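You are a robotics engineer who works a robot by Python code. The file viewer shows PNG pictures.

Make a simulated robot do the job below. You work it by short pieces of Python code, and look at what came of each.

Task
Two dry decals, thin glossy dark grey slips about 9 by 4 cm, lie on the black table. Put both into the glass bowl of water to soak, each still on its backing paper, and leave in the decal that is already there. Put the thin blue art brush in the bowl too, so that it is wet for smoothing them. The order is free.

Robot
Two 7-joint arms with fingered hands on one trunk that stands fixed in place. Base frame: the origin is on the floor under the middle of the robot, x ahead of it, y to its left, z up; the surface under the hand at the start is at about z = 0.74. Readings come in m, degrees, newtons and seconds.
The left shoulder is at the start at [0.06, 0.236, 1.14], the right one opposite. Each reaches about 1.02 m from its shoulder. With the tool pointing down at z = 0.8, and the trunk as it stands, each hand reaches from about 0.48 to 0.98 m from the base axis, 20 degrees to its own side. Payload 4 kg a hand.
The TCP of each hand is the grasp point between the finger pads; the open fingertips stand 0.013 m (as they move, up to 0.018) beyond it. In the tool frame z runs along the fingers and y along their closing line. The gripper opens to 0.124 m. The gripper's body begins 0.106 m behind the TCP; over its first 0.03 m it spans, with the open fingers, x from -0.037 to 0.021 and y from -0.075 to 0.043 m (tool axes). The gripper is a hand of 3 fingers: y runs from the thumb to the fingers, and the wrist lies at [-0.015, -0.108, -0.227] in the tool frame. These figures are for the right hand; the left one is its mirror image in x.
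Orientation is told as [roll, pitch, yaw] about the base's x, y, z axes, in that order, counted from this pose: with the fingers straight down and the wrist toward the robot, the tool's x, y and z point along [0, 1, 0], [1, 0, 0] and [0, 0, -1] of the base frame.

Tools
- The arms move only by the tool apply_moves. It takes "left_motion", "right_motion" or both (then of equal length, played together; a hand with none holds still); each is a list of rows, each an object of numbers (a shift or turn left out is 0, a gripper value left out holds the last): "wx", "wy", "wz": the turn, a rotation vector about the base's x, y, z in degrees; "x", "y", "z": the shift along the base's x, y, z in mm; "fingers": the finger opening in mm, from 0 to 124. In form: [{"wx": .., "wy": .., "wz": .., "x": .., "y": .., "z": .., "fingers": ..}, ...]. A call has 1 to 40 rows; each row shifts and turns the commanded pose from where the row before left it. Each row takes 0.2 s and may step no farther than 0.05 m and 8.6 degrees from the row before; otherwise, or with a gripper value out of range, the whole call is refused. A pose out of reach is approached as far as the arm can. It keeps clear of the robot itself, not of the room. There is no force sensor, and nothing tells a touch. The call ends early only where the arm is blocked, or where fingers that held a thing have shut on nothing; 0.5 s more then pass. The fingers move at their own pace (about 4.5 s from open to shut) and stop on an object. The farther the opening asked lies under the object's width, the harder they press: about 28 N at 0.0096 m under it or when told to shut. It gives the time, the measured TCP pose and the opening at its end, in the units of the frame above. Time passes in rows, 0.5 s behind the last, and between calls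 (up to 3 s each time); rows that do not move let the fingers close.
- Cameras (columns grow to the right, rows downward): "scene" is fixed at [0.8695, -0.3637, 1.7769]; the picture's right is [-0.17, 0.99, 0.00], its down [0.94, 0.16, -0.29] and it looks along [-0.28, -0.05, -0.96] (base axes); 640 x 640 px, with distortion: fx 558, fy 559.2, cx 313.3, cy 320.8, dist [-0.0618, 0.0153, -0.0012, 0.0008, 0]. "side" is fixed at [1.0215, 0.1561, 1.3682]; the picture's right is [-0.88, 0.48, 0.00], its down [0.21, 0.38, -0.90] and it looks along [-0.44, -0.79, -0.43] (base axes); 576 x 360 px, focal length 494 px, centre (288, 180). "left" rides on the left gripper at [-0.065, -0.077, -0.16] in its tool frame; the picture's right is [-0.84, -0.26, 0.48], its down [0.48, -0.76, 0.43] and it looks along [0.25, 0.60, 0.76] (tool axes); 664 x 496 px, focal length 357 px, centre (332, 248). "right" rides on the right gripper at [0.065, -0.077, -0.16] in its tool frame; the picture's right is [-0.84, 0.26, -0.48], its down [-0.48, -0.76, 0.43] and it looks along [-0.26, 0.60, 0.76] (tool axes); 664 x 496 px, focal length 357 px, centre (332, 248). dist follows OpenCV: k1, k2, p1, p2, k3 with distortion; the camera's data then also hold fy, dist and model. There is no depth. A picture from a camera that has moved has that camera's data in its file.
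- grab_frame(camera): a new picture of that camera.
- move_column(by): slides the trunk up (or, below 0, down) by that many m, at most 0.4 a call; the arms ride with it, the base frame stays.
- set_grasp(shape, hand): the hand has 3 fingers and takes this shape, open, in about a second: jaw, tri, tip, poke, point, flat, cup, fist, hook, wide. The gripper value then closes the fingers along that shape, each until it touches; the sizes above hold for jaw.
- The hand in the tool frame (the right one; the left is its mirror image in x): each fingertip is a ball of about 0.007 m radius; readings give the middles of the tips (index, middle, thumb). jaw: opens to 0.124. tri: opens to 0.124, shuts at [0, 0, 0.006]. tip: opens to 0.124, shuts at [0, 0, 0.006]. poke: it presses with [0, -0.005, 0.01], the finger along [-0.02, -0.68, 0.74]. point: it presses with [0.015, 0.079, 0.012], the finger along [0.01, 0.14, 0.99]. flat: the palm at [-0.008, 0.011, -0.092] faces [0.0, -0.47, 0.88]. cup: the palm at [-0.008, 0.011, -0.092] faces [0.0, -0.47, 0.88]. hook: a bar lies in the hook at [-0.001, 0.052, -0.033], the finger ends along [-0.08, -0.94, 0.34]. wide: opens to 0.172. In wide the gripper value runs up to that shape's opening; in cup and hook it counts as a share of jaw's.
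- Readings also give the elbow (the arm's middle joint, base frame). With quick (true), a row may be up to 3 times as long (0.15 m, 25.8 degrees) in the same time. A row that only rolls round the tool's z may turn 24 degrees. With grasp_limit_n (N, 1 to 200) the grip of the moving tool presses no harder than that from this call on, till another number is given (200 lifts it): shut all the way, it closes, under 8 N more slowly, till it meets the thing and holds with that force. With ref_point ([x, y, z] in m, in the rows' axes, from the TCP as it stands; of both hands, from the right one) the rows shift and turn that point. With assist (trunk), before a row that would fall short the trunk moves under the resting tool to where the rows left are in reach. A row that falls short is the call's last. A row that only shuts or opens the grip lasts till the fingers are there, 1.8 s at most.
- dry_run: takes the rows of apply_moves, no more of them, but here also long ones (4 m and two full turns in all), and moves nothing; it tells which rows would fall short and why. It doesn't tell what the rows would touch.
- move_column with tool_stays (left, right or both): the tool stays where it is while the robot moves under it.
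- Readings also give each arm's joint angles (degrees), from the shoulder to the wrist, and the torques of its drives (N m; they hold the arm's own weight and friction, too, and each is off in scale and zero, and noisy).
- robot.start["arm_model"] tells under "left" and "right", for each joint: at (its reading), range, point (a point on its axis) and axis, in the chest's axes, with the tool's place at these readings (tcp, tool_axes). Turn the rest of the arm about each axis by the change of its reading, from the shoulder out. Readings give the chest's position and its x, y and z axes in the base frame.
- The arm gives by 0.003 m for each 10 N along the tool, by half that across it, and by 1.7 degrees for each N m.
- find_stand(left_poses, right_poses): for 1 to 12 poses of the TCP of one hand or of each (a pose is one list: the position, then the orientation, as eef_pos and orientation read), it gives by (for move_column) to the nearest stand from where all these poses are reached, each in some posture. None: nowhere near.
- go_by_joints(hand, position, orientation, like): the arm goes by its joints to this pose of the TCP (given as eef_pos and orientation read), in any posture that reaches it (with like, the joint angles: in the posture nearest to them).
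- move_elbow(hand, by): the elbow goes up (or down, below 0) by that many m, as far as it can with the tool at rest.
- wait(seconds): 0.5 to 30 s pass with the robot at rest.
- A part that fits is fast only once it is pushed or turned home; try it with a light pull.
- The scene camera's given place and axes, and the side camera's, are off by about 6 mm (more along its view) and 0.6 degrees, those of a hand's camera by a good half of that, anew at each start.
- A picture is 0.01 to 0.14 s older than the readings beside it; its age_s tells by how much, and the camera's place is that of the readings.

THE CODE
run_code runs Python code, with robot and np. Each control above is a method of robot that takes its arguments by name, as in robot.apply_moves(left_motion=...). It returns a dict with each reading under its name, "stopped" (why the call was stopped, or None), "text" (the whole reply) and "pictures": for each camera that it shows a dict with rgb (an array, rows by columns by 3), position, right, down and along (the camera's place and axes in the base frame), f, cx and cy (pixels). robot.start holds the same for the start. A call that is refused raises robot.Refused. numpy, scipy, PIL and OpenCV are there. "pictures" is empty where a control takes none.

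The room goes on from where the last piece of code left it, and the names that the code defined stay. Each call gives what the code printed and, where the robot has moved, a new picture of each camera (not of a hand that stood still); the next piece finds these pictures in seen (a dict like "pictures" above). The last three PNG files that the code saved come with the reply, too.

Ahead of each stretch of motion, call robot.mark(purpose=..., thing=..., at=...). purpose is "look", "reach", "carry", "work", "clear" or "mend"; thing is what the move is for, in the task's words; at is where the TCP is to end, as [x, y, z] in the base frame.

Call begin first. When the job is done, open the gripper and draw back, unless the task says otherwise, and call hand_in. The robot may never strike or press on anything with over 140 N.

Request:
begin()

```text
The code runs in /workdir/runs/start0.
clock: 0.0
left_eef_pos: [0.6515, -0.096, 1.0751]
left_orientation: [0.2, 0.0, 0.0]
left_opening: 0.1235
left_shape: jaw
left_fingertips: [[-0.0076, 0.0686, 0.0052], [0.0091, 0.0696, 0.0047], [-0.0006, -0.0693, 0.0024]]
left_joint angles: [-44.4, 43.0, -12.1, 89.9, -49.9, 36.9, 68.3]
left_joint torques: [-5.28, -19.2, 2.41, -7.58, -0.04, 0.03, 0.23]
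left_elbow: [0.2779, 0.1347, 1.458]
right_eef_pos: [0.4096, -0.4435, 1.0954]
right_orientation: [0.1, 0.1, 0.0]
right_opening: 0.1237
right_shape: jaw
right_fingertips: [[0.0083, 0.0686, 0.0045], [-0.0092, 0.0684, 0.005], [0.0004, -0.0696, 0.0017]]
right_joint angles: [23.7, -14.6, -6.2, 133.7, 6.9, 19.7, -42.7]
right_joint torques: [-1.66, -7.09, 3.09, -7.0, 0.34, -0.48, 0.07]
right_elbow: [0.0012, -0.3522, 1.5174]
trunk travel left (down, up): [-0.503, 0.087]
chest position: [0.0016, -0.0024, 1.1397]
chest axes: [[1.0, 0.0, -0.0013], [0.0, 1.0, 0.0012], [0.0013, -0.0012, 1.0]]
at 0 s; pictures: scene, right, left, side
```

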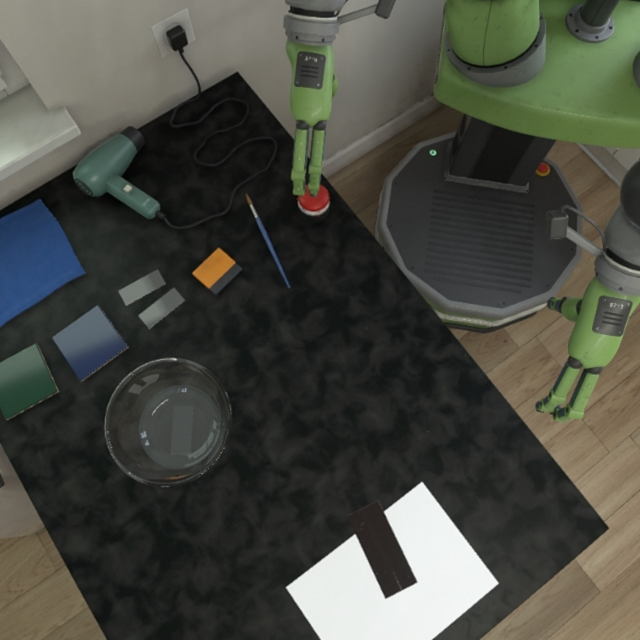

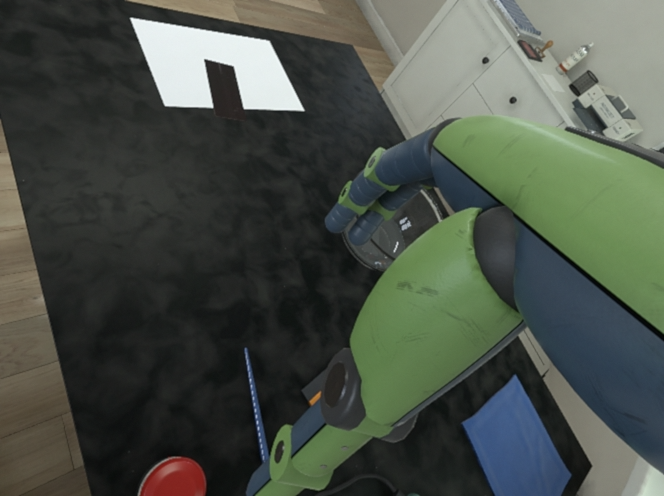

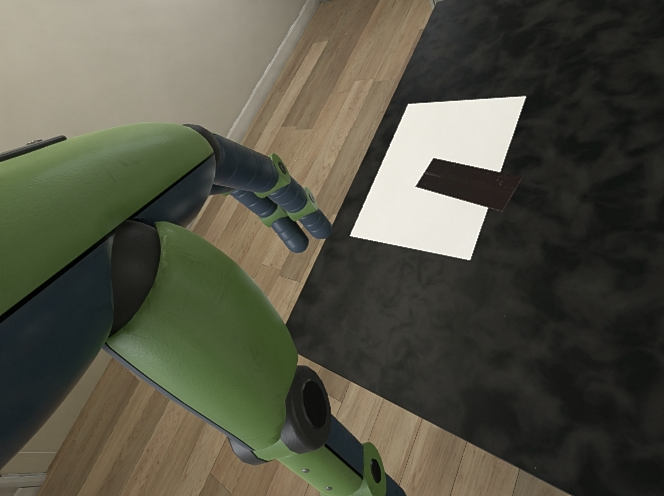

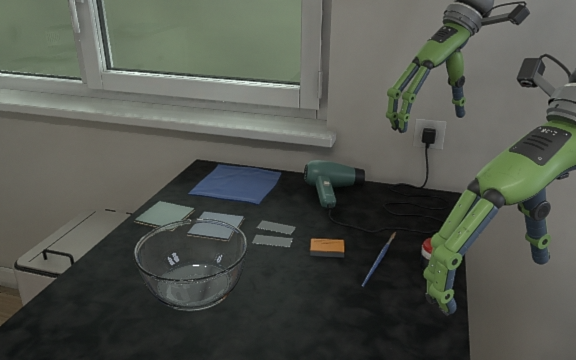

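```python
import cv2, PIL.Image as I
S=robot.start
print(S.keys())
for k,v in S['pictures'].items():
    print(k,{a:b for a,b in v.items() if a!='rgb'})
print(S['arm_model'])
def crop(p,box,s,name):
    im=I.fromarray(p['rgb']).crop(box); im=im.resize((im.width*s,im.height*s),I.BICUBIC); im.save(name)
crop(S['pictures']['scene'],(80,170,340,500),4,'a.png')
crop(S['pictures']['side'],(120,190,440,330),4,'b.png')
```

```text
dict_keys(['stopped', 'text', 'clock', 'left_eef_pos', 'left_orientation', 'left_opening', 'left_shape', 'left_fingertips', 'left_joint angles', 'left_joint torques', 'left_elbow', 'right_eef_pos', 'right_orientation', 'right_opening', 'right_shape', 'right_fingertips', 'right_joint angles', 'right_joint torques', 'right_elbow', 'trunk travel left (down, up)', 'chest position', 'chest axes', 'pictures', 'arm_model'])
scene {'position': array([ 0.8695, -0.3637,  1.7769]), 'right': array([-0.1687,  0.9857,  0.    ]), 'down': array([ 0.944 ,  0.1615, -0.2877]), 'along': array([-0.2836, -0.0485, -0.9577]), 'f': 558.0, 'cx': 313.3, 'cy': 320.8, 'fy': 559.2, 'dist': array([-0.0618,  0.0153, -0.0012,  0.0008,  0.    ]), 'model': 'radial', 'age_s': 0.095}
right {'position': array([ 0.3341, -0.3789,  1.2542]), 'right': array([ 0.2575, -0.8384,  0.4804]), 'down': array([-0.7605, -0.4826, -0.4344]), 'along': array([ 0.596 , -0.2535, -0.7619]), 'f': 357.1, 'cx': 332.0, 'cy': 248.0, 'age_s': 0.075}
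left {'position': array([ 0.5749, -0.1615,  1.2355]), 'right': array([-0.2576, -0.8363, -0.4841]), 'down': array([-0.7598,  0.4849, -0.4331]), 'along': array([ 0.5968,  0.2564, -0.7603]), 'f': 357.1, 'cx': 332.0, 'cy': 248.0, 'age_s': 0.086}
side {'position': array([1.0215, 0.1561, 1.3682]), 'right': array([-0.8756,  0.4831,  0.    ]), 'down': array([ 0.209 ,  0.3788, -0.9016]), 'along': array([-0.4355, -0.7894, -0.4326]), 'f': 494.5, 'cx': 288.0, 'cy': 180.0, 'age_s': 0.096}
{'left': {'at': [-44.43, 42.99, -12.13, 89.89, -49.86, 36.92, 68.33], 'range': [[-129.0, 129.0], [-84.0, 118.0], [-147.0, 147.0], [2.0, 147.0], [-164.0, 164.0], [-115.0, 115.0], [-172.0, 172.0]], 'point': [[0.0587, 0.1777, -0.1615], [0.0585, 0.2369, 0.0001], [0.1164, 0.2135, 0.1017], [0.2775, 0.1368, 0.3189], [0.3749, 0.0627, 0.2926], [0.5414, -0.0784, 0.1655], [0.5837, -0.0785, 0.1097]], 'axis': [[-0.0013, 0.344, 0.939], [0.7003, 0.6706, -0.2447], [-0.4859, 0.1966, -0.8517], [0.5748, 0.8059, -0.1419], [-0.6593, 0.5588, 0.503], [0.7411, 0.3701, 0.5603], [-0.6034, 0.001, 0.7975]], 'slides': [False, False, False, False, False, False, False], 'tcp': [0.6495, -0.0938, -0.061], 'tool_axes': [[-0.0001, 1.0, -0.0014], [1.0, 0.0001, 0.002], [0.002, -0.0014, -1.0]]}, 'right': {'at': [23.75, -14.58, -6.18, 133.67, 6.85, 19.71, -42.67], 'range': [[-129.0, 129.0], [-84.0, 118.0], [-147.0, 147.0], [2.0, 147.0], [-164.0, 164.0], [-115.0, 115.0], [-172.0, 172.0]], 'point': [[0.0587, -0.1754, -0.1611], [0.0585, -0.2343, 0.0006], [0.0308, -0.2624, 0.1132], [-0.0008, -0.3492, 0.3787], [0.1064, -0.3979, 0.3359], [0.2997, -0.4559, 0.1841], [0.342, -0.4559, 0.1283]], 'axis': [[0.0013, 0.3418, -0.9398], [0.4023, 0.8602, 0.3134], [-0.2317, -0.2355, 0.9439], [0.4953, 0.8065, 0.3228], [0.7656, -0.2295, -0.601], [0.5407, 0.7358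, 0.4078], [0.6031, -0.0012, -0.7977]], 'slides': [False, False, False, False, False, False, False], 'tcp': [0.4077, -0.4411, -0.0424], 'tool_axes': [[0.0001, 1.0, -0.0014], [1.0, -0.0001, 0.0016], [0.0016, -0.0014, -1.0]]}}
at 0 s; pictures: a.png, b.png
```

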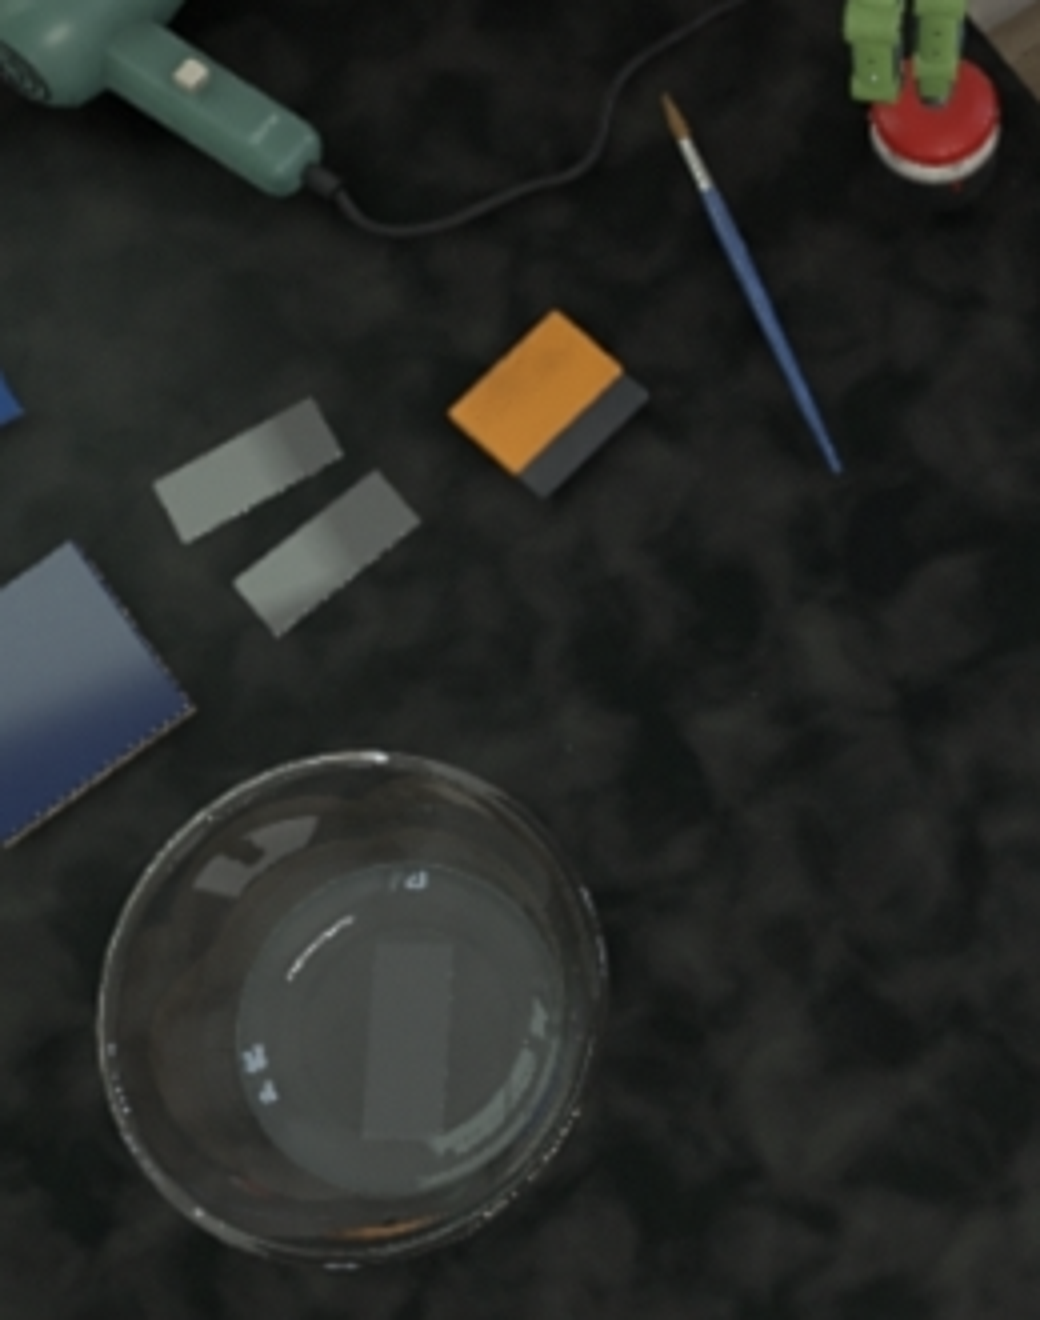

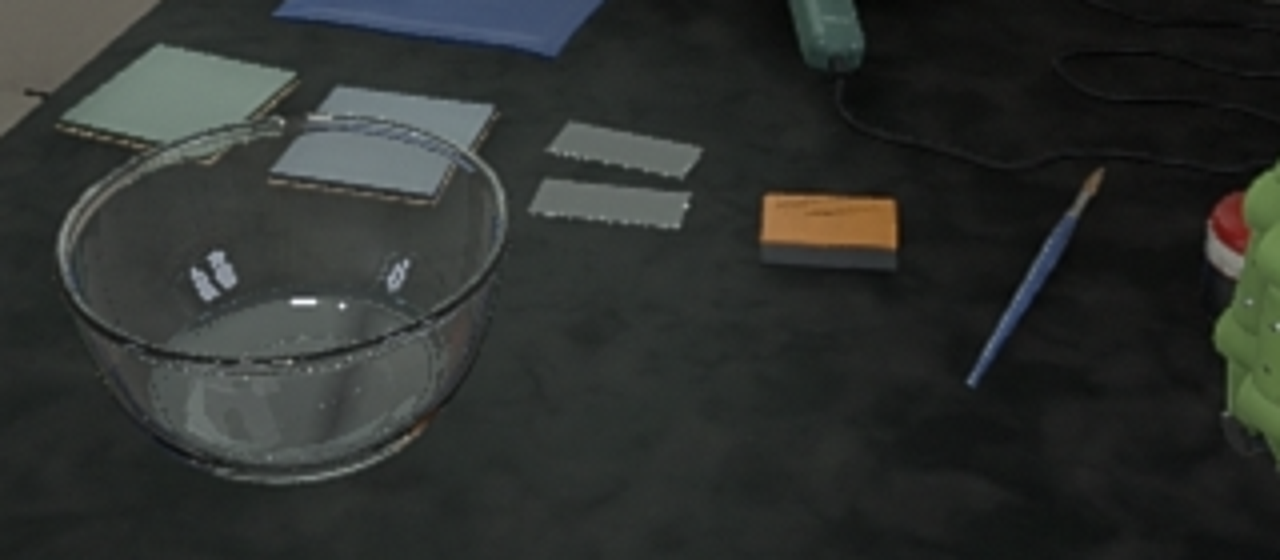

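```python
def ray(p,uv):
    K=np.array([[p['f'],0,p['cx']],[0,p.get('fy',p['f']),p['cy']],[0,0,1]])
    d=p.get('dist'); d=np.zeros(5) if d is None else np.array(d,float)
    x,y=cv2.undistortPoints(np.array([[uv]],float),K,d)[0,0]
    r=x*np.array(p['right'])+y*np.array(p['down'])+np.array(p['along'])
    return np.array(p['position'],float), r/np.linalg.norm(r)
def onz(p,uv,z):
    o,r=ray(p,uv); return o+r*(z-o[2])/r[2]
def proj(p,X):
    K=np.array([[p['f'],0,p['cx']],[0,p.get('fy',p['f']),p['cy']],[0,0,1]])
    d=p.get('dist'); d=np.zeros(5) if d is None else np.array(d,float)
    R=np.array([p['right'],p['down'],p['along']],float)
    Xc=(np.atleast_2d(X)-p['position'])@R.T
    return cv2.projectPoints(Xc,np.zeros(3),np.zeros(3),K,d)[0][:,0]
def tri(obs):
    A=np.zeros((3,3));b=np.zeros(3);rs=[]
    for p,uv in obs:
        o,r=ray(p,uv);M=np.eye(3)-np.outer(r,r);A+=M;b+=M@o;rs.append((o,M))
    X=np.linalg.solve(A,b)
    return X,[np.linalg.norm(M@(X-o)) for o,M in rs]
np.set_printoptions(precision=4,suppress=True)
P=S['pictures']
a=lambda u,v:(80+u/4-.5,170+v/4-.5)
b=lambda u,v:(120+u/4-.5,190+v/4-.5)
pairs={'A1':(a(152,484),b(571,121)),'A2':(a(311,398),b(704,148)),'A3':(a(344,454),b(684,178)),'A4':(a(186,544),b(546,150)),
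'B1':(a(232,582),b(544,179)),'B2':(a(378,470),b(693,193)),'B3':(a(421,520),b(682,228)),'B4':(a(276,637),b(528,212)),
'tip':(a(664,93),b(1103,168)),'end':(a(839,472),b(971,386)),'blue':(a(196,710),b(437,203)),'bluetop':(a(71,541),b(496,104)),
'sp1':(a(447,412),b(764,195)),'sp2':(a(555,310),b(896,198))}
for k,(u,v) in pairs.items():
    X,e=tri([(P['scene'],u),(P['side'],v)])
    print(k,X,np.array(e),onz(P['scene'],u,.74),onz(P['side'],v,.74))
print('paper')
for s,l,r in [((421,482),(351,236),(130,17)),((499,583),(408,104),(270,40)),((286,587),(471,260),(164,106))]:
    print(tri([(P['scene'],s),(P['left'],l),(P['right'],r)]), tri([(P['left'],l),(P['right'],r)]),onz(P['scene'],s,.74),onz(P['left'],l,.74),onz(P['right'],r,.74))
print(onz(P['right'],(246,348),.743))
for uv in [(237,72),(607,527),(0,440),(100,640)]: print(onz(P['scene'],uv,.74))
```

```text
A1 [ 0.5665 -0.8061  0.7487] [0.0026 0.0026] [ 0.5664 -0.8107  0.74  ] [ 0.5574 -0.8192  0.74  ]
A2 [ 0.5091 -0.7397  0.7475] [0.0023 0.0023] [ 0.5086 -0.7433  0.74  ] [ 0.5005 -0.7502  0.74  ]
A3 [ 0.5354 -0.7164  0.747 ] [0.0018 0.0018] [ 0.5349 -0.7194  0.74  ] [ 0.5281 -0.7259  0.74  ]
A4 [ 0.5947 -0.7811  0.7494] [0.0018 0.0018] [ 0.5939 -0.7855  0.74  ] [ 0.5864 -0.795   0.74  ]
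B1 [ 0.6091 -0.7541  0.7479] [0.002 0.002] [ 0.609  -0.7578  0.74  ] [ 0.6019 -0.7653  0.74  ]
B2 [ 0.5409 -0.6969  0.7489] [0.0023 0.0023] [ 0.5403 -0.7006  0.74  ] [ 0.5316 -0.7087  0.74  ]
B3 [ 0.5624 -0.6705  0.7468] [0.0019 0.0019] [ 0.5622 -0.6732  0.74  ] [ 0.5554 -0.6793  0.74  ]
B4 [ 0.6326 -0.7257  0.7483] [0.0018 0.0018] [ 0.6325 -0.7292  0.74  ] [ 0.6256 -0.7372  0.74  ]
tip [ 0.3161 -0.5999  0.7514] [0.0015 0.0015] [ 0.3114 -0.6031  0.74  ] [ 0.3013 -0.6137  0.74  ]
end [ 0.5052 -0.4734  0.7485] [0.0007 0.0007] [ 0.5029 -0.4746  0.74  ] [ 0.4974 -0.4819  0.74  ]
blue [ 0.676  -0.7535  0.7525] [0.0009 0.0009] [ 0.6746 -0.7585  0.74  ] [ 0.6681 -0.7717  0.74  ]
bluetop [ 0.6043 -0.834   0.7574] [0.0025 0.0025] [ 0.6021 -0.8428  0.74  ] [ 0.5899 -0.8616  0.74  ]
sp1 [ 0.508  -0.6695  0.7529] [0.0011 0.0011] [ 0.5045 -0.6737  0.74  ] [ 0.496  -0.6866  0.74  ]
sp2 [ 0.4457 -0.6278  0.7547] [0.0019 0.0019] [ 0.4414 -0.6324  0.74  ] [ 0.4297 -0.6463  0.74  ]
paper
(array([ 0.8263, -0.1285,  0.8827]), [np.float64(0.07108358832588146), np.float64(0.05626663164976493), np.float64(0.02630582753668252)]) (array([ 0.9317, -0.0441,  0.7795]), [np.float64(0.003083300339062462), np.float64(0.003083300339062256)]) [ 0.8277 -0.1744  0.74  ] [ 0.9658 -0.0359  0.74  ] [ 0.9779 -0.0148  0.74  ]
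(array([ 0.9439, -0.1938,  0.9326]), [np.float64(0.10481464149365582), np.float64(0.018949969719193275), np.float64(0.08872944092978327)]) (array([ 1.1406, -0.2391,  0.7749]), [np.float64(0.0011741732590525463), np.float64(0.0011741732590525758)]) [ 0.9748 -0.0198  0.74  ] [ 1.1853 -0.2458  0.74  ] [ 1.1973 -0.2286  0.74  ]
(array([ 0.9614, -0.2351,  0.6137]), [np.float64(0.17889807098112753), np.float64(0.0831621874732369), np.float64(0.11676366653667848)]) (array([ 0.7981, -0.1841,  0.7719]), [np.float64(0.0041411610393326), np.float64(0.0041411610393323655)]) [ 1.0409 -0.3822  0.74  ] [ 0.8172 -0.1887  0.74  ] [ 0.8244 -0.169   0.74  ]
[ 0.4983 -0.4744  0.743 ]
[ 0.0117 -0.6865  0.74  ]
[0.8526 0.165  0.74  ]
[ 0.8895 -0.9527  0.74  ]
[ 1.181  -0.6783  0.74  ]
at 0 s; pictures: none, as the robot has not moved
```

```python
def corner(p,uv,w=4):
    g=cv2.cvtColor(p['rgb'],cv2.COLOR_RGB2GRAY)
    c=np.array([[uv]],np.float32)
    cv2.cornerSubPix(g,c,(w,w),(-1,-1),(3,50,0.01)); return tuple(c[0,0])
for s,l,r in [((499,583),(351,236),(130,17)),((421,482),(471,260),(164,106)),((286,587),(526,96),(305,111))]:
    s=corner(P['scene'],s);l=corner(P['left'],l);r=corner(P['right'],r)
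    print(s,l,r)
    print(tri([(P['scene'],s),(P['left'],l),(P['right'],r)]))
    print(' sl',tri([(P['scene'],s),(P['left'],l)]),'\n sr',tri([(P['scene'],s),(P['right'],r)]))
print(tri([(P['scene'],a(839,472)),(P['right'],(246,348))]))
print(tri([(P['side'],b(971,386)),(P['right'],(246,348))]))
from scipy.optimize import least_squares
rs=[a(*q) for q in [(99,1020),(210,815),(360,752),(500,792),(588,890),(607,980),(577,1115),(490,1213),(340,1266),(195,1215),(120,1110),(130,910)]]
rd=[b(*q) for q in [(57,250),(130,160),(290,116),(420,128),(508,215),(440,320),(250,370),(110,335)]]
def res(x):
    return [np.linalg.norm(onz(P['scene'],q,x[2])[:2]-x[:2])-x[3] for q in rs]+[np.linalg.norm(onz(P['side'],q,x[2])[:2]-x[:2])-x[3] for q in rd]
o=least_squares(res,[.8,-.63,.84,.11]);print(o.x,o.fun)
ws=[a(*q) for q in [(237,1030),(300,900),(410,862),(530,920),(565,1020),(400,1197),(290,1150)]]
wd=[b(*q) for q in [(150,380),(220,315),(310,297),(400,315),(438,370)]]
def res(x):
    return [np.linalg.norm(onz(P['scene'],q,x[2])[:2]-x[:2])-x[3] for q in ws]+[np.linalg.norm(onz(P['side'],q,x[2])[:2]-x[:2])-x[3] for q in wd]
o=least_squares(res,[.8,-.63,.78,.07]);print(o.x,o.fun)
crop(P['scene'],(105,255,200,340),10,'a.png')
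crop(P['side'],(240,210,310,255),14,'b.png')
crop(P['right'],(150,170,450,496),3,'c.png')
```

```text
(np.float32(498.46957), np.float32(582.7606)) (np.float32(349.3199), np.float32(235.40305)) (np.float32(129.38222), np.float32(17.026806))
(array([ 0.9708, -0.0247,  0.7435]), [np.float64(0.004235201361206976), np.float64(0.009522745544485196), np.float64(0.006855834691374806)])
 sl (array([ 0.9741, -0.026 ,  0.7362]), [np.float64(0.006214188991780737), np.float64(0.006214188991780813)]) 
 sr (array([ 0.9736, -0.0189,  0.7425]), [np.float64(0.002635957030289906), np.float64(0.0026359570302899966)])
(np.float32(421.62744), np.float32(481.1478)) (np.float32(469.50464), np.float32(259.84933)) (np.float32(164.43747), np.float32(105.67389))
(array([ 0.8208, -0.1777,  0.7452]), [np.float64(0.006301083678318331), np.float64(0.010179215686176923), np.float64(0.006256908419284859)])
 sl (array([ 0.8229, -0.1803,  0.7382]), [np.float64(0.007632631380508978), np.float64(0.007632631380509096)]) 
 sr (array([ 0.8255, -0.1714,  0.7402]), [np.float64(0.00216296336140541), np.float64(0.0021629633614053826)])
(np.float32(285.2254), np.float32(586.8298)) (np.float32(525.94745), np.float32(95.65455)) (np.float32(304.43698), np.float32(110.67914))
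(array([ 1.0341, -0.3873,  0.7469]), [np.float64(0.006781014182531882), np.float64(0.010772674803923785), np.float64(0.006059380990245623)])
 sl (array([ 1.0353, -0.3906,  0.7465]), [np.float64(0.008433422048550037), np.float64(0.008433422048549879)]) 
 sr (array([ 1.0408, -0.3825,  0.74  ]), [np.float64(0.001018115769052665), np.float64(0.0010181157690526247)])
(array([ 0.501 , -0.4756,  0.7348]), [np.float64(0.00038970920477262894), np.float64(0.0003897092047726482)])
(array([ 0.4996, -0.4761,  0.7434]), [np.float64(0.0021433191162534932), np.float64(0.0021433191162535453)])
[ 0.8038 -0.6176  0.8541  0.1051] [ 0.0019 -0.0026 -0.0005 -0.0018 -0.0002 -0.001  -0.0007 -0.0009  0.0012
  0.0004 -0.0003 -0.0005 -0.0022  0.0016  0.0008  0.0017 -0.0002  0.0034
  0.0025 -0.0025]
[ 0.8054 -0.6205  0.7621  0.0738] [ 0.0004  0.0019  0.0011  0.001   0.0013  0.0016 -0.002  -0.0018  0.0015
 -0.0002 -0.0011 -0.0038]
at 0 s; pictures: a.png, b.png, c.png
```

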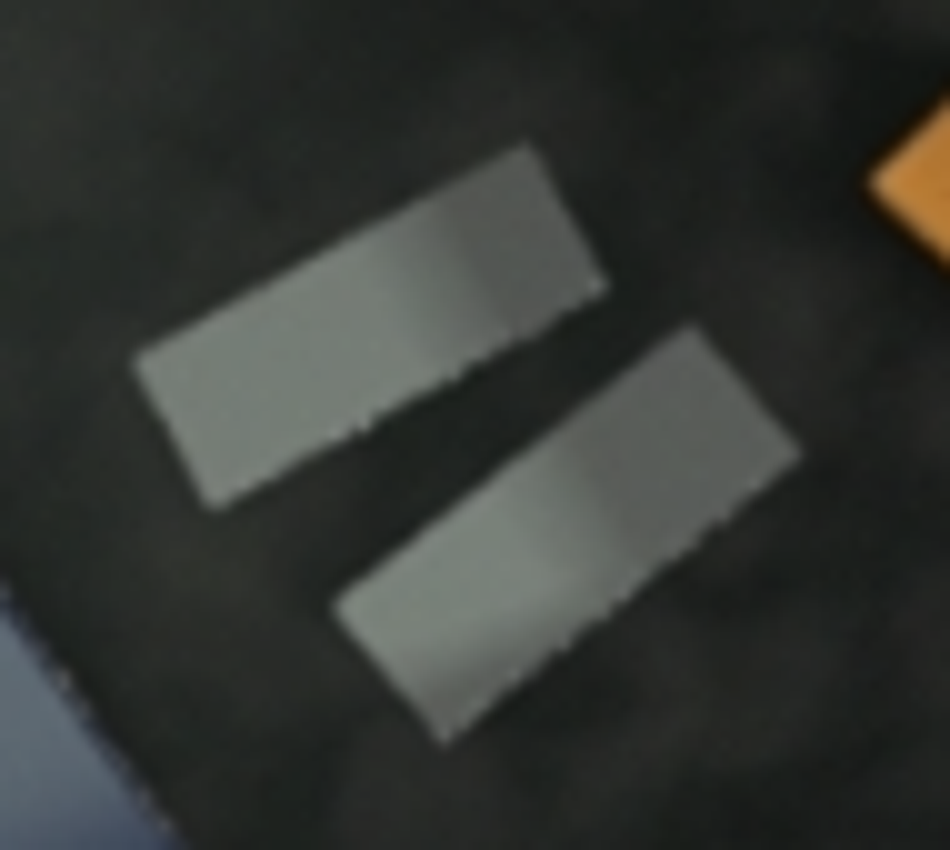

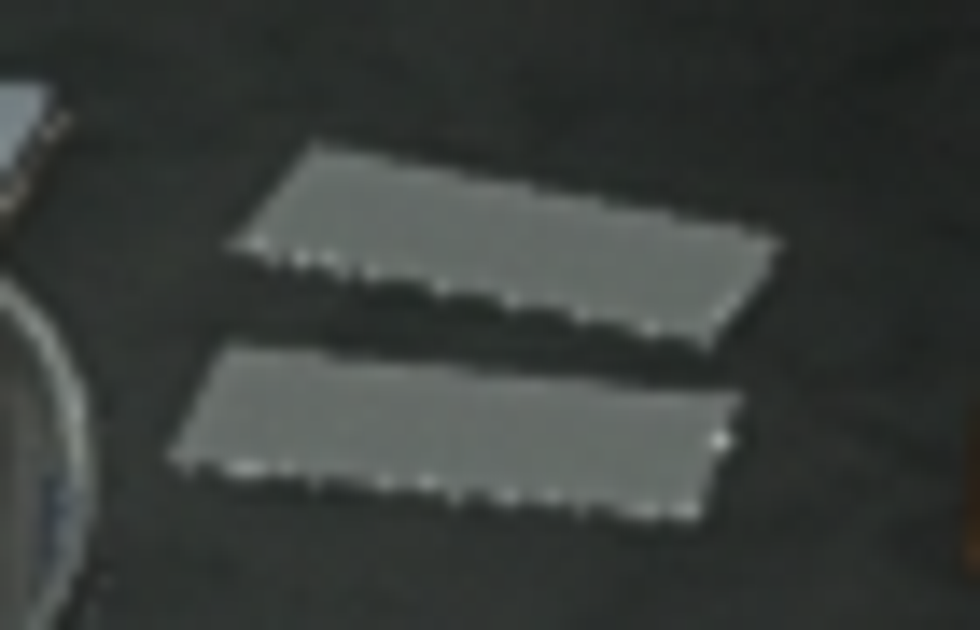

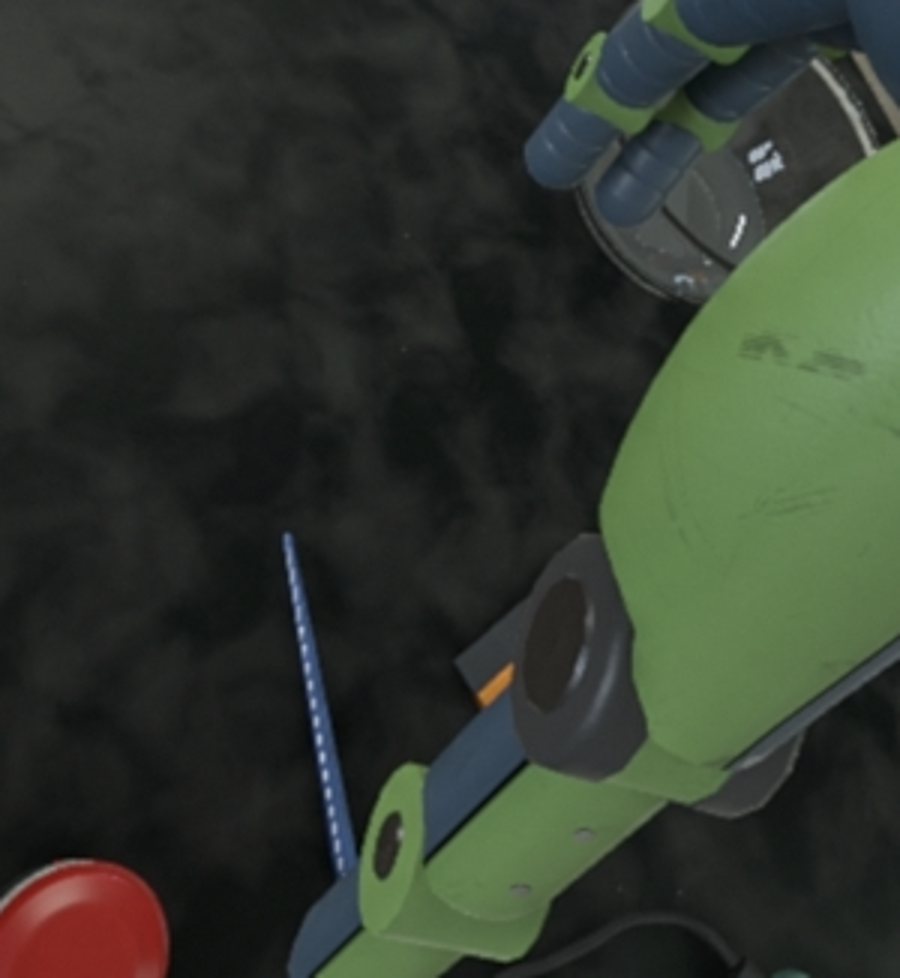

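```python
from scipy.spatial.transform import Rotation as Ro, Slerp
R0=np.array([[0,1,0],[1,0,0],[0,0,-1.]]).T
def Rof(o): return Ro.from_euler('xyz',o,degrees=True).as_matrix()@R0
def oof(R): return Ro.from_matrix(R@R0.T).as_euler('xyz',degrees=True)
cmd={'p':np.array(S['right_eef_pos']),'R':Rof(S['right_orientation'])}
def plan(wps,v=35,w=6.5,start=None,blend=0.04,nmin=2):
    # wps: list of (pos,R,fingers or None); corners are rounded, speed eased
    st=start or cmd
    ps=[st['p']]+[np.array(q[0],float) for q in wps]; Rs=[st['R']]+[q[1] for q in wps]
    T=[0]
    for i in range(len(wps)):
        T.append(T[-1]+max(np.linalg.norm(ps[i+1]-ps[i])*1000/v,np.degrees(Ro.from_matrix(Rs[i+1]@Rs[i].T).magnitude())/w,1e-3))
    T=np.array(T); n=max(nmin,int(np.ceil(T[-1]))+2)
    sp=np.array([min(1,(i+1)/3,(n-i)/3) for i in range(n)]); ts=np.cumsum(sp)/sp.sum()*T[-1]; ts[-1]=T[-1]
    sl=Slerp(T,Ro.from_matrix(Rs)); ps=np.array(ps)
    pos=lambda t:np.array([np.interp(t,T,ps[:,k]) for k in range(3)])
    rows=[];p0=st['p'];Rp=st['R']
    for t in ts:
        h=min(blend*1000/v,t,T[-1]-t)
        p=np.mean([pos(t+x) for x in np.linspace(-h,h,9)],0); R=sl(t).as_matrix()
        rv=Ro.from_matrix(R@Rp.T).as_rotvec(degrees=True); d=(p-p0)*1000
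        row=dict(x=d[0],y=d[1],z=d[2],wx=rv[0],wy=rv[1],wz=rv[2]); row={k:float(x) for k,x in row.items()}
        k=min(max(np.searchsorted(T,t)-1,0),len(wps)-1)
        if len(wps[k])>2 and wps[k][2] is not None: row['fingers']=float(wps[k][2])
        rows.append(row);p0=p;Rp=R
    return rows
def tips(r):
    return np.array(r['right_eef_pos'])+np.array(r['right_fingertips'])@Rof(r['right_orientation']).T
def show(r):
    print('stopped',r['stopped'],'t',r['clock'],'pos',r['right_eef_pos'],'ori',r['right_orientation'],'open',r['right_opening'])
    print(' cmd',cmd['p'],oof(cmd['R']))
    print(' tips tool',r['right_fingertips'],'\n tips base',tips(r).round(4).tolist())
    print(' q',r['right_joint angles'],'tau',r['right_joint torques'],'elbow',r['right_elbow'],'chest',r['chest position'])
log=[]
def go(wps,hold=0,kw={},**k):
    global last
    rows=plan(wps,**k)+[{'x':0.}]*hold
    r=robot.apply_moves(right_motion=rows,**kw)
    cmd['p']=np.array(wps[-1][0],float);cmd['R']=wps[-1][1]
    if r['stopped']: print(r['text'])
    last=r;log.append(r);show(r);return r
def dry(wps,**k):
    rows=plan(wps,**k);print(len(rows),robot.dry_run(right_motion=rows)['text'])
cA=np.mean([onz(P['scene'],pairs['A%d'%i][0],.743) for i in (1,2,3,4)],0)
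cB=np.mean([onz(P['scene'],pairs['B%d'%i][0],.743) for i in (1,2,3,4)],0)
print(cA,cB)
dry([([cB[0],cB[1],.83],Rof([0,0,51]),60),([cB[0],cB[1],.755],Rof([0,0,51]))])
dry([([cA[0],cA[1],.83],Rof([0,0,41]),60),([cA[0],cA[1],.755],Rof([0,0,41]))])
dry([([.804,-.618,.92],Rof([0,0,0]),60),([.804,-.618,.79],Rof([0,0,0]))])
dry([([.804,-.618,.92],Rof([0,0,20]),60),([.804,-.618,.79],Rof([0,0,20]))])
print(robot.find_stand(right_poses=[[cB[0],cB[1],.755,0,0,51],[cA[0],cA[1],.755,0,0,41],[.804,-.618,.79,0,0,0]])['text'])
```

```text
[ 0.5519 -0.7636  0.743 ] [ 0.5868 -0.7142  0.743 ]
17 every row is in reach
right fingertips at the last pose, as now bent (base frame): [[0.624, -0.655, 0.75], [0.637, -0.665, 0.75], [0.543, -0.767, 0.753]]
17 every row is in reach
right fingertips at the last pose, as now bent (base frame): [[0.599, -0.711, 0.751], [0.61, -0.724, 0.751], [0.5, -0.808, 0.753]]
20 every row is in reach
right fingertips at the last pose, as now bent (base frame): [[0.873, -0.609, 0.785], [0.873, -0.626, 0.785], [0.735, -0.617, 0.788]]
20 right hand would fall short: row 16, 18, 20 (row 16: the arm is stretched; short by 0.007 m and 0.0 degrees; no clear posture reaches the last pose from here; it does with the tool turned by [-13.0, -27.0, 0.0] degrees about the base axes; with assist the robot looks for a place from which the rows are in reach)
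right fingertips at the last pose, as now bent (base frame): [[0.866, -0.586, 0.785], [0.871, -0.602, 0.785], [0.739, -0.641, 0.788]]
by: None
at 0 s; pictures: scene, side
```

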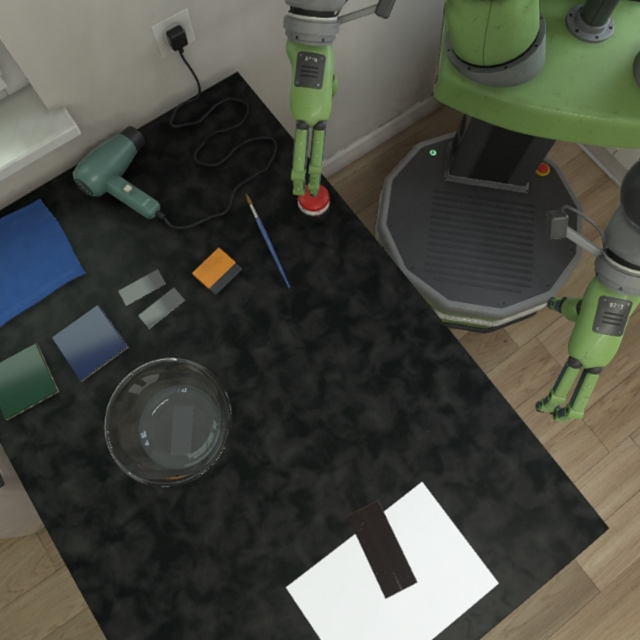

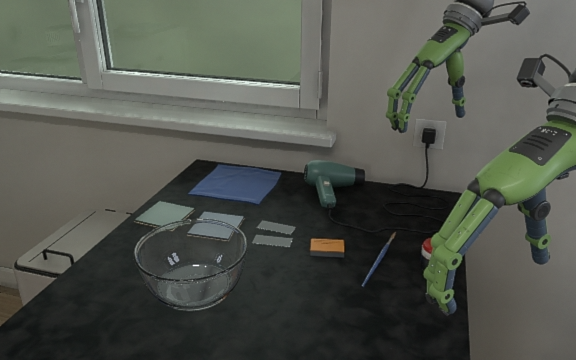

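```python
robot.mark(purpose='reach',thing='first dry decal',at=[cB[0],cB[1],.757])
r=go([([cB[0],cB[1],.87],Rof([0,0,51]),56),([cB[0],cB[1],.825],Rof([0,0,51]),56)])
```

```text
stopped None t 4.3 pos [0.5872, -0.7138, 0.8259] ori [0.0, -0.2, 50.9] open 0.0546
 cmd [ 0.5868 -0.7142  0.825 ] [ 0.  0. 51.]
 tips tool [[0.0078, 0.0355, 0.0049], [-0.0092, 0.0349, 0.005], [0.0004, -0.0353, 0.0068]] 
 tips base [[0.6035, -0.6813, 0.8211], [0.6164, -0.6925, 0.821], [0.5646, -0.7409, 0.819]]
 q [42.5, 61.2, -21.7, 43.8, 44.6, 75.1, -118.9] tau [-8.4, -29.86, 0.18, -7.15, 0.66, 0.33, 0.11] elbow [0.3205, -0.5324, 1.1997] chest [0.0024, -0.0019, 1.1385]
at 4 s; pictures: scene, right, side
```

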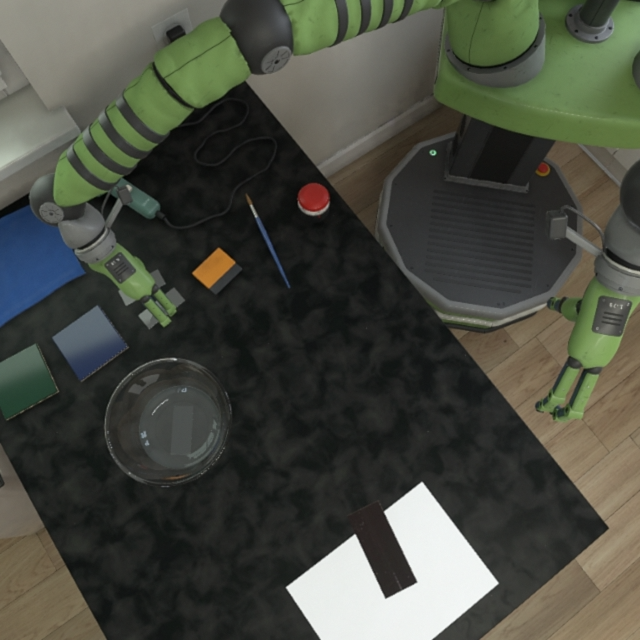

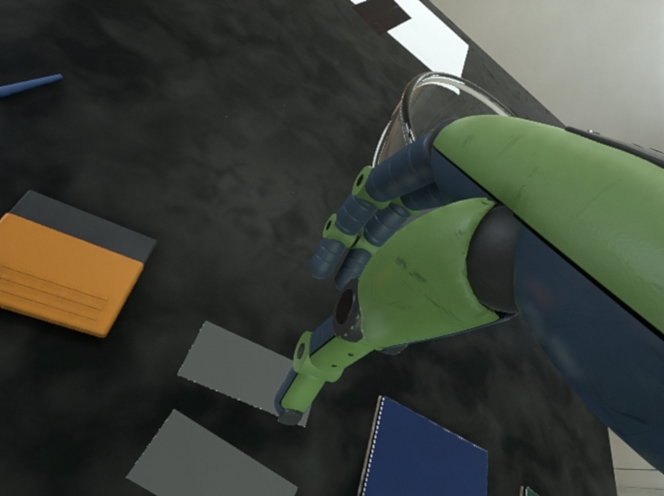

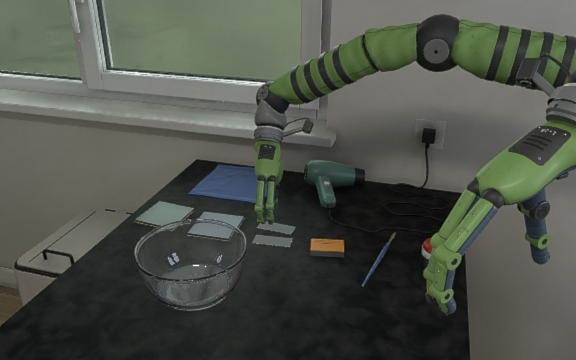

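```python
H1=seen['right'];S1=dict(seen)
crop(H1,(110,290,350,470),5,'a.png')
crop(H1,(260,200,400,440),5,'b.png')
crop(seen['side'],(235,175,305,255),12,'c.png')
for k,uv in dict(B3=(205.5,320.5),B2=(177,374),B1=(305,426),A3=(173.5,409),A2=(125,477),A4=(297,487)).items():
    c=corner(H1,uv,3)
    print(k,c,onz(H1,c,.743),tri([(H1,c),(P['scene'],pairs[k][0])]),tri([(H1,c),(P['side'],pairs[k][1])]))
print(proj(H1,tips(r)),proj(seen['side'],tips(r)),proj(seen['scene'],tips(r)))
print(tri([(H1,(62,76)),(P['right'],(246,348))]))
```

```text
B3 (np.float32(205.58716), np.float32(319.98218)) [ 0.5522 -0.6759  0.743 ] (array([ 0.5574, -0.6745,  0.7298]), [np.float64(0.002479047735143639), np.float64(0.0024790477351436364)]) (array([ 0.5546, -0.6765,  0.7411]), [np.float64(0.0021040513478616787), np.float64(0.002104051347861525)])
B2 (np.float32(176.65091), np.float32(375.1331)) [ 0.5286 -0.7053  0.743 ] (array([ 0.5334, -0.7045,  0.7228]), [np.float64(0.0021723388717011407), np.float64(0.0021723388717008606)]) (array([ 0.5307, -0.7061,  0.741 ]), [np.float64(0.002048575378055201), np.float64(0.002048575378055112)])
B1 (np.float32(304.5034), np.float32(427.42783)) [ 0.5985 -0.7616  0.743 ] (array([ 0.6058, -0.7632,  0.7267]), [np.float64(0.0003422507598754922), np.float64(0.00034225075987566873)]) (array([ 0.6013, -0.763 ,  0.7402]), [np.float64(0.0016907296495030685), np.float64(0.0016907296495032)])
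A3 (np.float32(173.17093), np.float32(408.25916)) [ 0.5235 -0.7229  0.743 ] (array([ 0.5278, -0.7237,  0.7224]), [np.float64(0.0022576629683615287), np.float64(0.002257662968361669)]) (array([ 0.5261, -0.7241,  0.74  ]), [np.float64(0.002606596325511151), np.float64(0.0026065963255110665)])
A2 (np.float32(124.67342), np.float32(477.33475)) [ 0.4956 -0.7476  0.743 ] (array([ 0.4979, -0.7511,  0.7134]), [np.float64(0.002374864537363549), np.float64(0.00237486453736365)]) (array([ 0.498 , -0.7492,  0.7396]), [np.float64(0.0026720694986466197), np.float64(0.0026720694986465767)])
A4 (np.float32(297.4328), np.float32(486.81448)) [ 0.583  -0.7908  0.743 ] (array([ 0.5899, -0.7938,  0.7238]), [np.float64(0.0016115668472930422), np.float64(0.0016115668472928267)]) (array([ 0.5857, -0.7928,  0.74  ]), [np.float64(0.0017917161092282131), np.float64(0.0017917161092283022)])
[[326.4587 271.0715]
 [350.395  285.4041]
 [297.5683 400.4261]] [[270.3236 220.6125]
 [262.7867 219.8191]
 [273.6026 205.8786]] [[165.2916 305.6075]
 [157.6258 311.2873]
 [139.5848 280.9941]]
(array([ 0.4942, -0.4743,  0.7466]), [np.float64(0.0028597099493190875), np.float64(0.002859709949318919)])
at 4 s; pictures: a.png, b.png, c.png
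```

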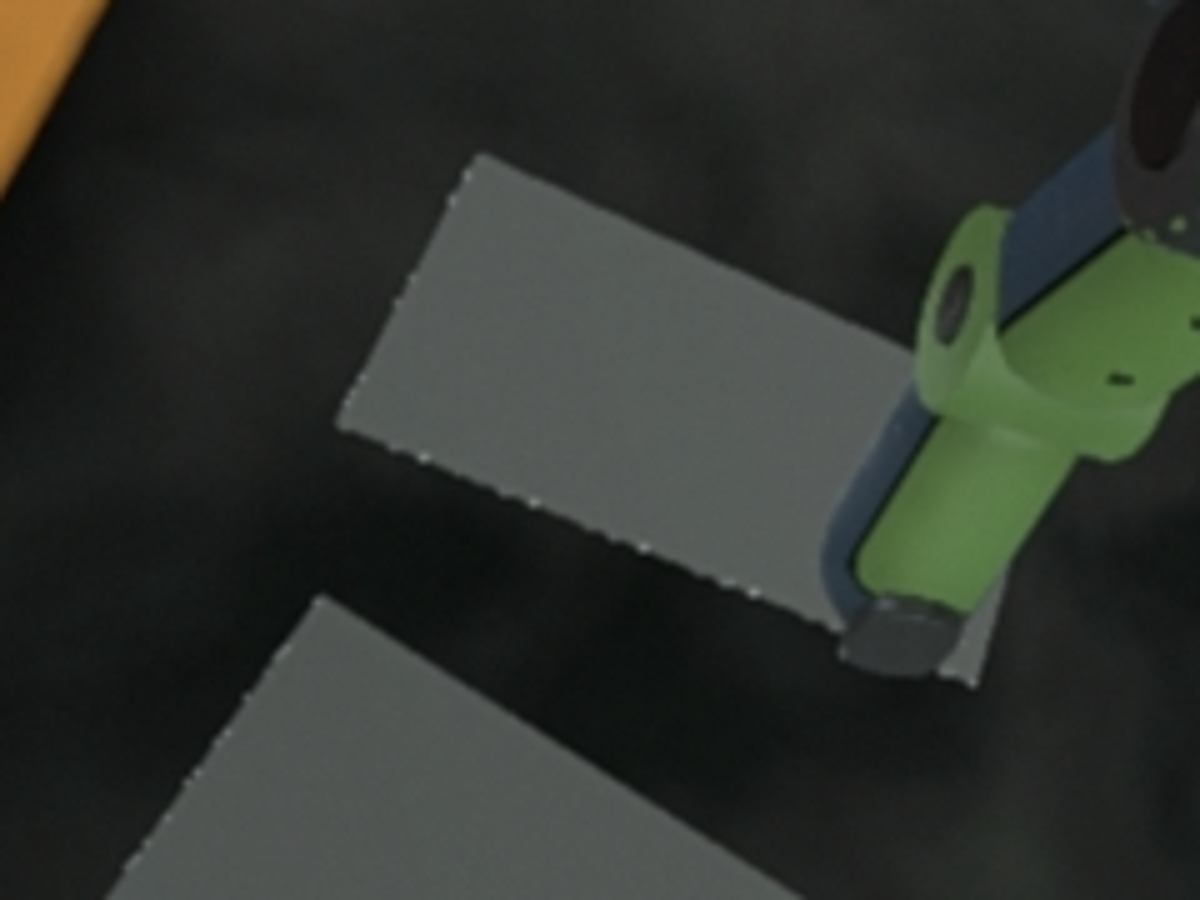

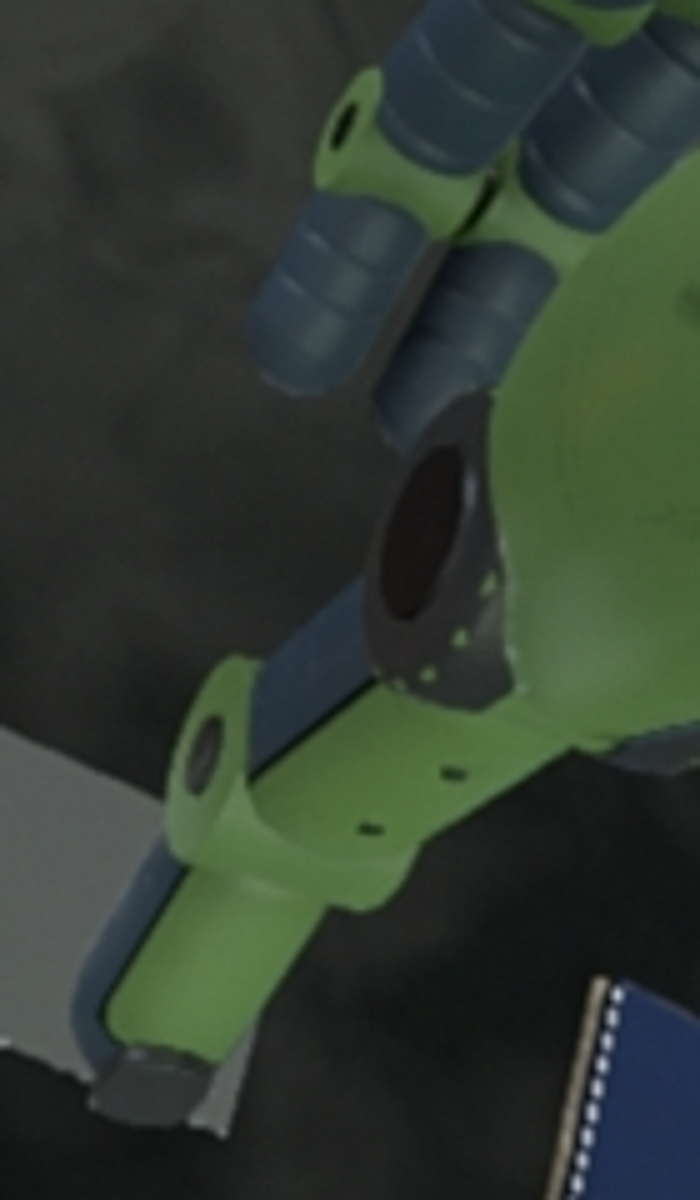

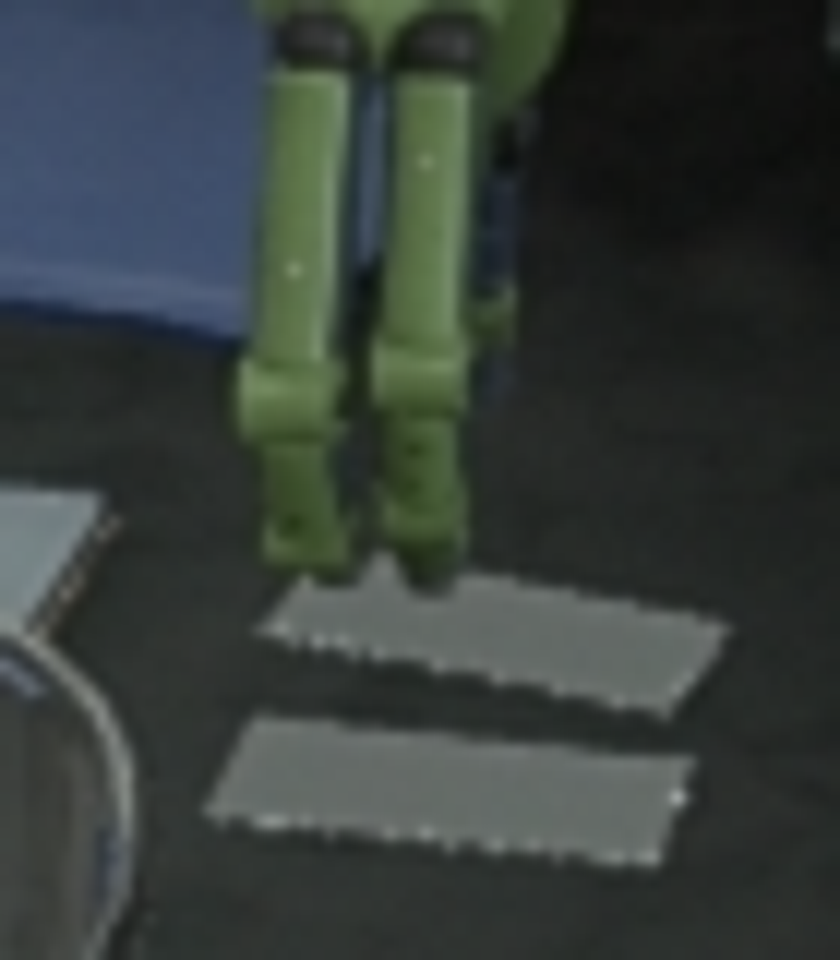

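```python
off=np.array([6,2])
B={k:onz(H1,np.array(uv)+off,.742) for k,uv in dict(B3=(205.6,320),B2=(176.6,375.1),B1=(304.5,427.4),A3=(173.2,408.3),A2=(124.7,477.3),A4=(297.4,486.8)).items()}
print(B); cB=(B['B3']+B['B1'])/2; cA=(B['A2']+B['A4'])/2; print(cB,cA)
d=B['B1']-B['B2'];print(np.degrees(np.arctan2(d[1],d[0]))+90,np.linalg.norm(d),np.linalg.norm(B['B3']-B['B2']))
d=B['A4']-B['A3'];print(np.degrees(np.arctan2(d[1],d[0]))+90)
r=go([([cB[0],cB[1],.766],Rof([0,2,51]),None)],v=20)
H2=robot.grab_frame(camera='right')['pictures']['right']
crop(H2,(200,220,440,440),5,'a.png')
```

```text
{'B3': array([ 0.556 , -0.6779,  0.742 ]), 'B2': array([ 0.5318, -0.7073,  0.742 ]), 'B1': array([ 0.6028, -0.7644,  0.742 ]), 'A3': array([ 0.5265, -0.725 ,  0.742 ]), 'A2': array([ 0.4981, -0.7496,  0.742 ]), 'A4': array([ 0.5867, -0.7937,  0.742 ])}
[ 0.5794 -0.7211  0.742 ] [ 0.5424 -0.7717  0.742 ]
51.17282079891538 0.09108538516016103 0.038121693560127956
41.26304404755371
stopped None t 5.8 pos [0.5809, -0.7198, 0.7673] ori [0.0, 1.7, 50.9] open 0.0546
 cmd [ 0.5794 -0.7211  0.766 ] [ 0.  2. 51.]
 tips tool [[0.0078, 0.0355, 0.0049], [-0.0092, 0.0349, 0.005], [0.0004, -0.0353, 0.0068]] 
 tips base [[0.5971, -0.6875, 0.7613], [0.6099, -0.6986, 0.7613], [0.5582, -0.7471, 0.7616]]
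 q [44.6, 67.1, -21.1, 39.8, 43.9, 72.4, -119.9] tau [-7.14, -29.42, 0.35, -7.47, 0.74, 0.31, 0.06] elbow [0.3222, -0.5362, 1.1591] chest [0.0025, -0.002, 1.1385]
at 6 s; pictures: scene, right, side, a.png
```

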